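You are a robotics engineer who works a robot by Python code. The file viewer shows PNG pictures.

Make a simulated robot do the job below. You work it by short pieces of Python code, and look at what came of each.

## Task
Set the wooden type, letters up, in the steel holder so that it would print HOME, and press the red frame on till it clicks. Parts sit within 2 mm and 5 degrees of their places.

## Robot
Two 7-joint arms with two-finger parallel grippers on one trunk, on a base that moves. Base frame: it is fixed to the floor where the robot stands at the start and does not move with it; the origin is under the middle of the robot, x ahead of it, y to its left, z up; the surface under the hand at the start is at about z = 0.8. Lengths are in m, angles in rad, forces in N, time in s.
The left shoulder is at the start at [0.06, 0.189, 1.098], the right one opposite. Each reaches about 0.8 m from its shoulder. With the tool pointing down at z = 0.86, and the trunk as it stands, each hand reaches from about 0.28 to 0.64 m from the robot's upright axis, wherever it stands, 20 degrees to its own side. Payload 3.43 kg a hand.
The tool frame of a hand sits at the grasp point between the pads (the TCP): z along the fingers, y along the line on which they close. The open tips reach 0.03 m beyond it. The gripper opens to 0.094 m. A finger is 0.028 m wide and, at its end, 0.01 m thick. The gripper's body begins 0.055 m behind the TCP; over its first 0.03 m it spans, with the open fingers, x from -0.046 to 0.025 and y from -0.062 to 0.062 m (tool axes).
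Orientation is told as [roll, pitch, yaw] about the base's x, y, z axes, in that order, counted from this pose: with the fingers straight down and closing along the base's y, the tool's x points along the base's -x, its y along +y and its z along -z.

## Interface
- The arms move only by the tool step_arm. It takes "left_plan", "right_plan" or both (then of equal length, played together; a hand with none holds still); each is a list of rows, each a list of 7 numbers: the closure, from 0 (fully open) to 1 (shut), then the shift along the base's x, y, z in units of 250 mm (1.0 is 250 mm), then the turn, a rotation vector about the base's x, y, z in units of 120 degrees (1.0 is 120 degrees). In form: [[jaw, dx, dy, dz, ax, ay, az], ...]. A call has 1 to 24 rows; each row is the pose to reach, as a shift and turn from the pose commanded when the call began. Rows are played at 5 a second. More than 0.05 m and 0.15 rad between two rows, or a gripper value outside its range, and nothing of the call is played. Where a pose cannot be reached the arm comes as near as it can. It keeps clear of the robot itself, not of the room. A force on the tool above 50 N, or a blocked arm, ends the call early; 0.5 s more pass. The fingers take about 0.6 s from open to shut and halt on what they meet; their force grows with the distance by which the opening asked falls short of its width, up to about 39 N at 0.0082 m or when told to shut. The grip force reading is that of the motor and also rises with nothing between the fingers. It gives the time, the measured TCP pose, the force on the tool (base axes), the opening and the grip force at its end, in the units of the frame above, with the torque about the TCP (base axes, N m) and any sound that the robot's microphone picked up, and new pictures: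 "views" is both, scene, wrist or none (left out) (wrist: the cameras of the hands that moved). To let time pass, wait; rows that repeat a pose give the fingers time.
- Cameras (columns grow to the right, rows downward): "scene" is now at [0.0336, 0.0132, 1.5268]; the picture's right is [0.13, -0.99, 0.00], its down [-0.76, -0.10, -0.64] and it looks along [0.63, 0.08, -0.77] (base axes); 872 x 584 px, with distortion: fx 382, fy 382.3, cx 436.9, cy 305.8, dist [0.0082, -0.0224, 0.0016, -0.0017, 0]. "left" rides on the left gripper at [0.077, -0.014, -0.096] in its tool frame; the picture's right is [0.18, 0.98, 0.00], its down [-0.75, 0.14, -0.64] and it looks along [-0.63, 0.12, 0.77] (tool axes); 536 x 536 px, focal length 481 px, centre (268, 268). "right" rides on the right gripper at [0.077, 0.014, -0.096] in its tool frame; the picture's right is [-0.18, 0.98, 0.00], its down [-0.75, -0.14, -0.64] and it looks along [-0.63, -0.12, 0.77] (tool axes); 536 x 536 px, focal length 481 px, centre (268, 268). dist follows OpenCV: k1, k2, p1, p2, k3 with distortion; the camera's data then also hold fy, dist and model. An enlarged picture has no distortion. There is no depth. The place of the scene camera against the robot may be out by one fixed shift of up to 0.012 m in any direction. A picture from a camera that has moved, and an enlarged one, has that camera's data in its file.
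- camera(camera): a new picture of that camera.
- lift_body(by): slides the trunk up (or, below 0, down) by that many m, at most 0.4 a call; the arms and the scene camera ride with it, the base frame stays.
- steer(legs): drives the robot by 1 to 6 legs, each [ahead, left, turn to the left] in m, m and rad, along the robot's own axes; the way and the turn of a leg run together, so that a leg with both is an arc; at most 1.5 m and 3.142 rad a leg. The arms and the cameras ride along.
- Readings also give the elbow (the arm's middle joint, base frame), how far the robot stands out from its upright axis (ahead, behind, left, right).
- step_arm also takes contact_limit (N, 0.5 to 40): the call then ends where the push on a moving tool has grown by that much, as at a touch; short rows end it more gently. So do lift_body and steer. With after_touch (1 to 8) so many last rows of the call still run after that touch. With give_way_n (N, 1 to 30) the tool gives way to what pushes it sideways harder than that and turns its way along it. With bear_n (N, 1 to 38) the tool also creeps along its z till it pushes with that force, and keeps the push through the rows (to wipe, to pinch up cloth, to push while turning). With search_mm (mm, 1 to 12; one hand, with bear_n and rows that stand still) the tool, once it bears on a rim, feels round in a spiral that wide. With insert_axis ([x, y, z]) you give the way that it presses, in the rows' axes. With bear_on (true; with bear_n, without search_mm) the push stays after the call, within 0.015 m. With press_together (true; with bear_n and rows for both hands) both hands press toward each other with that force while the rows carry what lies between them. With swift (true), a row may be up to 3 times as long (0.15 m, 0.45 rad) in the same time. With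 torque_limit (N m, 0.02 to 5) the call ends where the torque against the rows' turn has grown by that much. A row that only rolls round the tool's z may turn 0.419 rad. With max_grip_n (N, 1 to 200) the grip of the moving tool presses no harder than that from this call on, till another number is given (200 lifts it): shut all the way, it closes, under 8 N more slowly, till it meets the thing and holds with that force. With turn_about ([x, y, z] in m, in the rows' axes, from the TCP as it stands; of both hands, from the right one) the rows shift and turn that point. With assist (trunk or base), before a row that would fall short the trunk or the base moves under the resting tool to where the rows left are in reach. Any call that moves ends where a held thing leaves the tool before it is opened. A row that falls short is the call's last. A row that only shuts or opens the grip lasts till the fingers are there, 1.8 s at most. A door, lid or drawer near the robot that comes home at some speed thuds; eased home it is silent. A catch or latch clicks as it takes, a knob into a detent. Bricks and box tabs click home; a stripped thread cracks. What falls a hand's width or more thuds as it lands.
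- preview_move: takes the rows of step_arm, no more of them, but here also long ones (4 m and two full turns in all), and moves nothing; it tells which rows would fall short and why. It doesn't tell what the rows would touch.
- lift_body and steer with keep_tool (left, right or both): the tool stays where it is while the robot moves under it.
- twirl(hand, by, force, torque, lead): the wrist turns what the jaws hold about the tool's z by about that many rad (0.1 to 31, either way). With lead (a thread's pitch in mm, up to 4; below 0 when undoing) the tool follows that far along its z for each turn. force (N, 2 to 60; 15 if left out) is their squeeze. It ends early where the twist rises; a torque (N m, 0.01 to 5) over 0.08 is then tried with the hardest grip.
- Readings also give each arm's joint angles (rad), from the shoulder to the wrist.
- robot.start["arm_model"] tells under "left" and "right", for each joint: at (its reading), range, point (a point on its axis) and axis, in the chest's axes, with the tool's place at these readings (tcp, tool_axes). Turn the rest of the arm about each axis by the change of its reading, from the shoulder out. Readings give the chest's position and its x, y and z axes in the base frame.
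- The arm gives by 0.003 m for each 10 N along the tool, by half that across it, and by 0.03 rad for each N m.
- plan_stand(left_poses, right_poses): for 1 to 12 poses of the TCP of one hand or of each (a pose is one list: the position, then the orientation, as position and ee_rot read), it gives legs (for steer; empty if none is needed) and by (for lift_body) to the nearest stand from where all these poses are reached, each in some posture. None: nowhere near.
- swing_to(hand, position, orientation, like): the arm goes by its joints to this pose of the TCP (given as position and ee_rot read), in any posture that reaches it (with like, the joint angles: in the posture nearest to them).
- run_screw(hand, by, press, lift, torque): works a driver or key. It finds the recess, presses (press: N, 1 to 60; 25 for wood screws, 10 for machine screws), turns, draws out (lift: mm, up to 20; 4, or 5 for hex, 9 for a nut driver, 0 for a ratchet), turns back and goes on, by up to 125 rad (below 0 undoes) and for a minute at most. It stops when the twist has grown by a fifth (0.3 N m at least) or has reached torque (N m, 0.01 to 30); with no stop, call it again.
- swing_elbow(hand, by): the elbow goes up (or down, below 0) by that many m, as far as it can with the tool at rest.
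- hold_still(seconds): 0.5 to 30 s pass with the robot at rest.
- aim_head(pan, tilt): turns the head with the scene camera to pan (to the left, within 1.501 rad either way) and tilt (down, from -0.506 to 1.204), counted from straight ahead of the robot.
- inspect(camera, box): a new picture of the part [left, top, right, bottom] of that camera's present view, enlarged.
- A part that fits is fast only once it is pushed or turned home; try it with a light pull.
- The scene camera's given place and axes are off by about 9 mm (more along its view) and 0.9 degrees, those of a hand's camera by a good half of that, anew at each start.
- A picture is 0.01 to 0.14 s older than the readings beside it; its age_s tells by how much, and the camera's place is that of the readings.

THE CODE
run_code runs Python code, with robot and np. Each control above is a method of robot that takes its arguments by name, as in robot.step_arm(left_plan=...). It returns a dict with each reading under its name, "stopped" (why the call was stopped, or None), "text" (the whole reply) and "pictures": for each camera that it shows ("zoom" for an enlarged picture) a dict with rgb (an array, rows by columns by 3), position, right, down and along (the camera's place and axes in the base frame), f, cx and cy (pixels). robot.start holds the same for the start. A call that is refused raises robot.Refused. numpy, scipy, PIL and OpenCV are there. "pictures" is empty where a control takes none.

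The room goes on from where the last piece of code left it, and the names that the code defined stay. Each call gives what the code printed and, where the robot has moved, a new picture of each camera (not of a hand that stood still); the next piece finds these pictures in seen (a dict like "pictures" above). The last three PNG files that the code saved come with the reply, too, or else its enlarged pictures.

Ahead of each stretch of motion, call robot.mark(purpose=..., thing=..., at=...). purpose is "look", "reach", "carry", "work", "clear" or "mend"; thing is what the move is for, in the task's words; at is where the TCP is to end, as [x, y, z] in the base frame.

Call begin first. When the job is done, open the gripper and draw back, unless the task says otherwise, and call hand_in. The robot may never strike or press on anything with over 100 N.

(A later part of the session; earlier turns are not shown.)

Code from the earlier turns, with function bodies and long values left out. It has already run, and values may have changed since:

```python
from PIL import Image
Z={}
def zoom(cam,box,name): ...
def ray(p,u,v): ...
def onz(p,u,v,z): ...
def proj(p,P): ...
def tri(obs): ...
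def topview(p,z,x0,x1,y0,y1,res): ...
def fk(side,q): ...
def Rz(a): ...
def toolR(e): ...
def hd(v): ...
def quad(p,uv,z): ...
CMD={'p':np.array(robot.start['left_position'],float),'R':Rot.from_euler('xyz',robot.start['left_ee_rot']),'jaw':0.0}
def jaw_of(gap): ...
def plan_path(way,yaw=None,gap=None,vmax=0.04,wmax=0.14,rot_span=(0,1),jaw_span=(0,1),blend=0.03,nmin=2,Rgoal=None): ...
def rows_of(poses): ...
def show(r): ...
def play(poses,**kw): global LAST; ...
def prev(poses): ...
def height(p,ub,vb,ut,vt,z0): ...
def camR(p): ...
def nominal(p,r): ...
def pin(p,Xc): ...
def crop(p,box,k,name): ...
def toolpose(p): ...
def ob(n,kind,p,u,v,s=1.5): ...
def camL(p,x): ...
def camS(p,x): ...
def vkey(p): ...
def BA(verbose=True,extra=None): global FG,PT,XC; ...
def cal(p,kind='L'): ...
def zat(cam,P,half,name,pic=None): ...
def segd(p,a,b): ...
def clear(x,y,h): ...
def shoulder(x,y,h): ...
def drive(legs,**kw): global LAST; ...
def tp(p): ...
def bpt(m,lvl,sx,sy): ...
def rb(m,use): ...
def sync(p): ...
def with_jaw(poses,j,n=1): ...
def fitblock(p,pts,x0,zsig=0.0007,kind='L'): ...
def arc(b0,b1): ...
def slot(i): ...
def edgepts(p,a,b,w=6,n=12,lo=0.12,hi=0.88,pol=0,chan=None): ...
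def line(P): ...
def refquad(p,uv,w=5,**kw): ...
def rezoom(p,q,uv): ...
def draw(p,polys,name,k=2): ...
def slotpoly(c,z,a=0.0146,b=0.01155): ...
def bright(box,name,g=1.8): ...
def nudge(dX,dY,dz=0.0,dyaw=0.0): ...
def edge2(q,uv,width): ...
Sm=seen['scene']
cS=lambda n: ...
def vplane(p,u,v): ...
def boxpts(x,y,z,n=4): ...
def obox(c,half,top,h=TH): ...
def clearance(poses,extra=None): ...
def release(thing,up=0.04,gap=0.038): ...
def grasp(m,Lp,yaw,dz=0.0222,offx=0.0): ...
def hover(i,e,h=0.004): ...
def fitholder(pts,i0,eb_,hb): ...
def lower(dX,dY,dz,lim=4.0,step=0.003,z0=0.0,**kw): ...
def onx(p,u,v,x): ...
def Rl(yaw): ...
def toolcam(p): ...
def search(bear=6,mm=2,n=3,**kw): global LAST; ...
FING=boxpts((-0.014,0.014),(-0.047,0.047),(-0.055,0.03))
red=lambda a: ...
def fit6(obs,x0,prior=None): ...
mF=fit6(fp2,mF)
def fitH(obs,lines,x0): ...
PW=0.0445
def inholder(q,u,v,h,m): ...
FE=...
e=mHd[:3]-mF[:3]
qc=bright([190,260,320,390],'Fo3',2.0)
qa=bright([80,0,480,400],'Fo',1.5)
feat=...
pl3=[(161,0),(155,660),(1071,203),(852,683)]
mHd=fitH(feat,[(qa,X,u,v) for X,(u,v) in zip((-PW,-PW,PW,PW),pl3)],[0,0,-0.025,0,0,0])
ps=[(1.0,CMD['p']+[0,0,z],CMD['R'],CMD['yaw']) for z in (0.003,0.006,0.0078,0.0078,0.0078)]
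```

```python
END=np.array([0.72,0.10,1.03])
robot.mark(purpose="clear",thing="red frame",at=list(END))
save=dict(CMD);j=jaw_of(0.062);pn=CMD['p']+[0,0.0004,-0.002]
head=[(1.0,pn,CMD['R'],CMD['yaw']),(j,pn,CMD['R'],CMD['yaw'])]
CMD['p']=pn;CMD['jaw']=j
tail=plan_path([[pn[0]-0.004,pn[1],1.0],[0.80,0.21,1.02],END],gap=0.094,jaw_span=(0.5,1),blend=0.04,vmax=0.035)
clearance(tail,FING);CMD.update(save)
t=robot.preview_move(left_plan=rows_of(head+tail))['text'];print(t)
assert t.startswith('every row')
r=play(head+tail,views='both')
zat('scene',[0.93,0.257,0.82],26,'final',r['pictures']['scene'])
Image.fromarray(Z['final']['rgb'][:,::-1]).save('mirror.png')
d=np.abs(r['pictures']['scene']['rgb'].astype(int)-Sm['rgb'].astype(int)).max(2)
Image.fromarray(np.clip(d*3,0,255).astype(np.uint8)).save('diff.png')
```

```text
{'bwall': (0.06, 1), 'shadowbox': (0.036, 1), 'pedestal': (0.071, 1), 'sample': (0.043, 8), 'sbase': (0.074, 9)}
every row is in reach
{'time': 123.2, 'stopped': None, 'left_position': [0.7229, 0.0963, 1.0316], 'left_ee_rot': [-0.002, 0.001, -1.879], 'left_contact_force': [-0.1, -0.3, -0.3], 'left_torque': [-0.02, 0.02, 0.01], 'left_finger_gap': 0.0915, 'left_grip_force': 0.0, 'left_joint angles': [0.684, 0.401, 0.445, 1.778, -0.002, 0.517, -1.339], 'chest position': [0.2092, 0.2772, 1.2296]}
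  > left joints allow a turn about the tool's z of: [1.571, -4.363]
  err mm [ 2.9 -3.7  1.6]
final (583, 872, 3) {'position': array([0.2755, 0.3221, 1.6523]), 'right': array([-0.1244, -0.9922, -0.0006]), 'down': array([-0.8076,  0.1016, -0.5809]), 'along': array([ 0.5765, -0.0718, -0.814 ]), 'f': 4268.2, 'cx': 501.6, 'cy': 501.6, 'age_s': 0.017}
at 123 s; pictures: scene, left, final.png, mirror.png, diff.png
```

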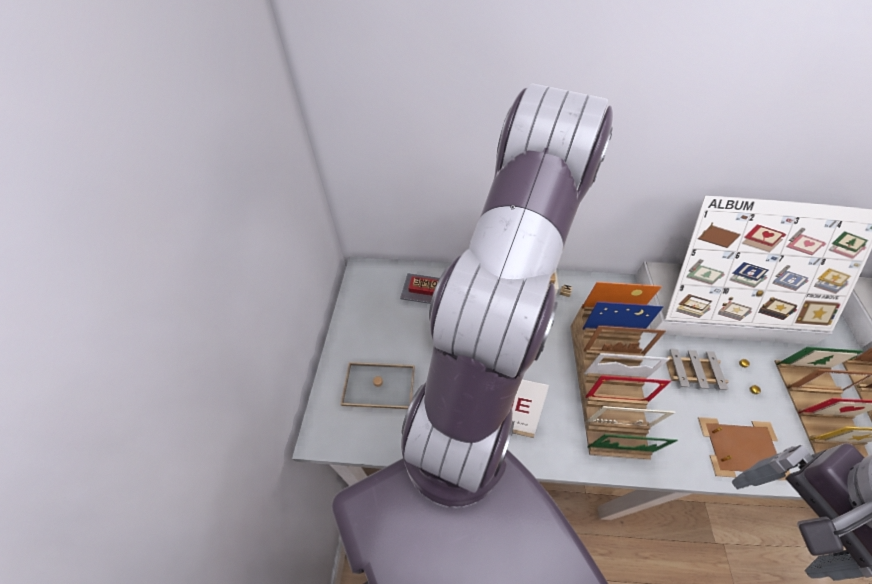

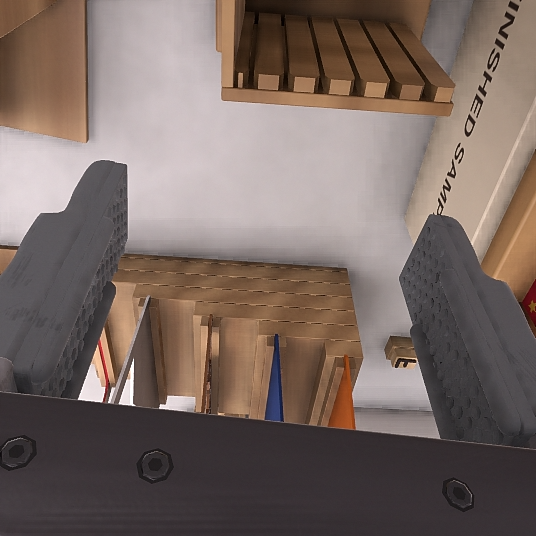

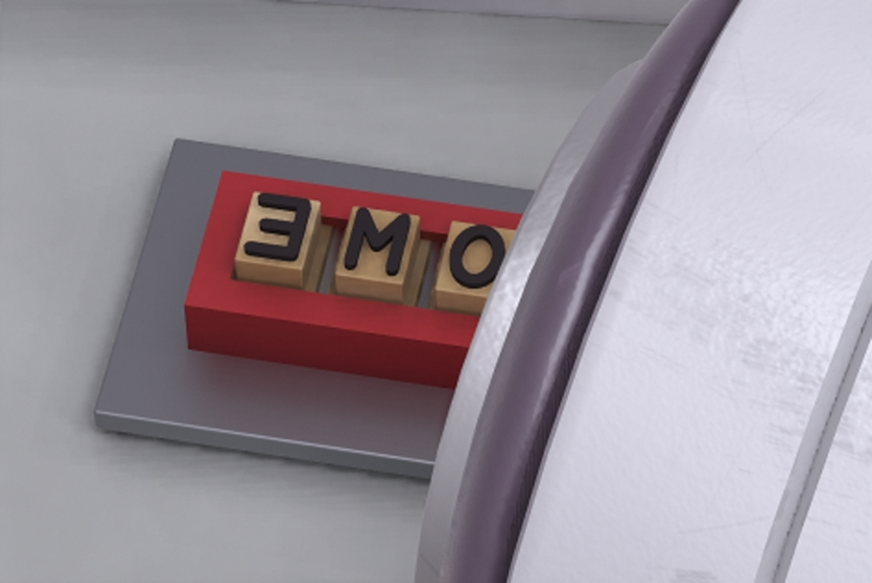

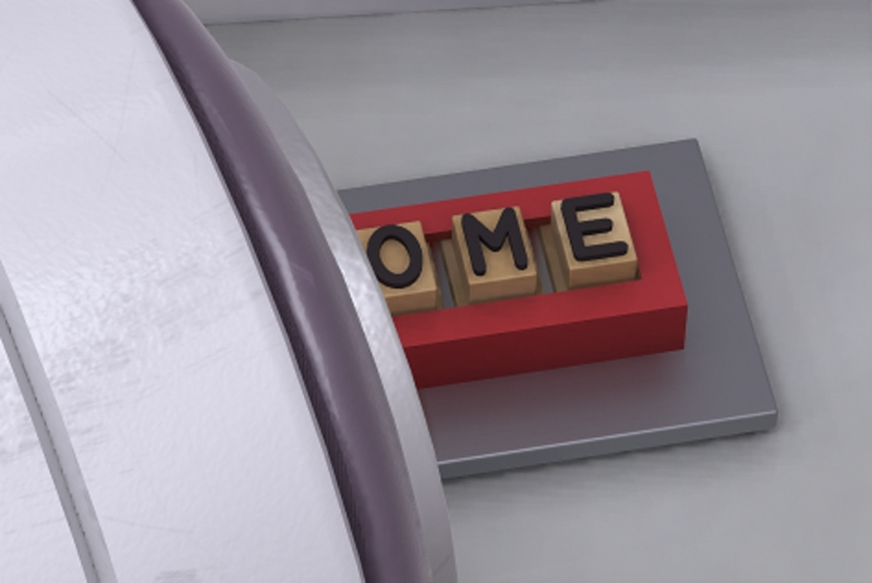

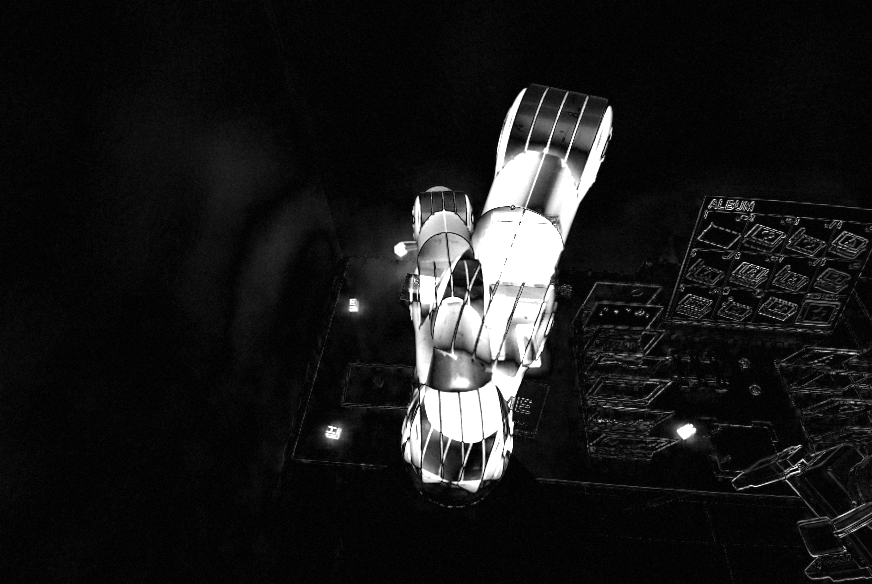

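Request:
hand_in()

```text
Handed in.
```

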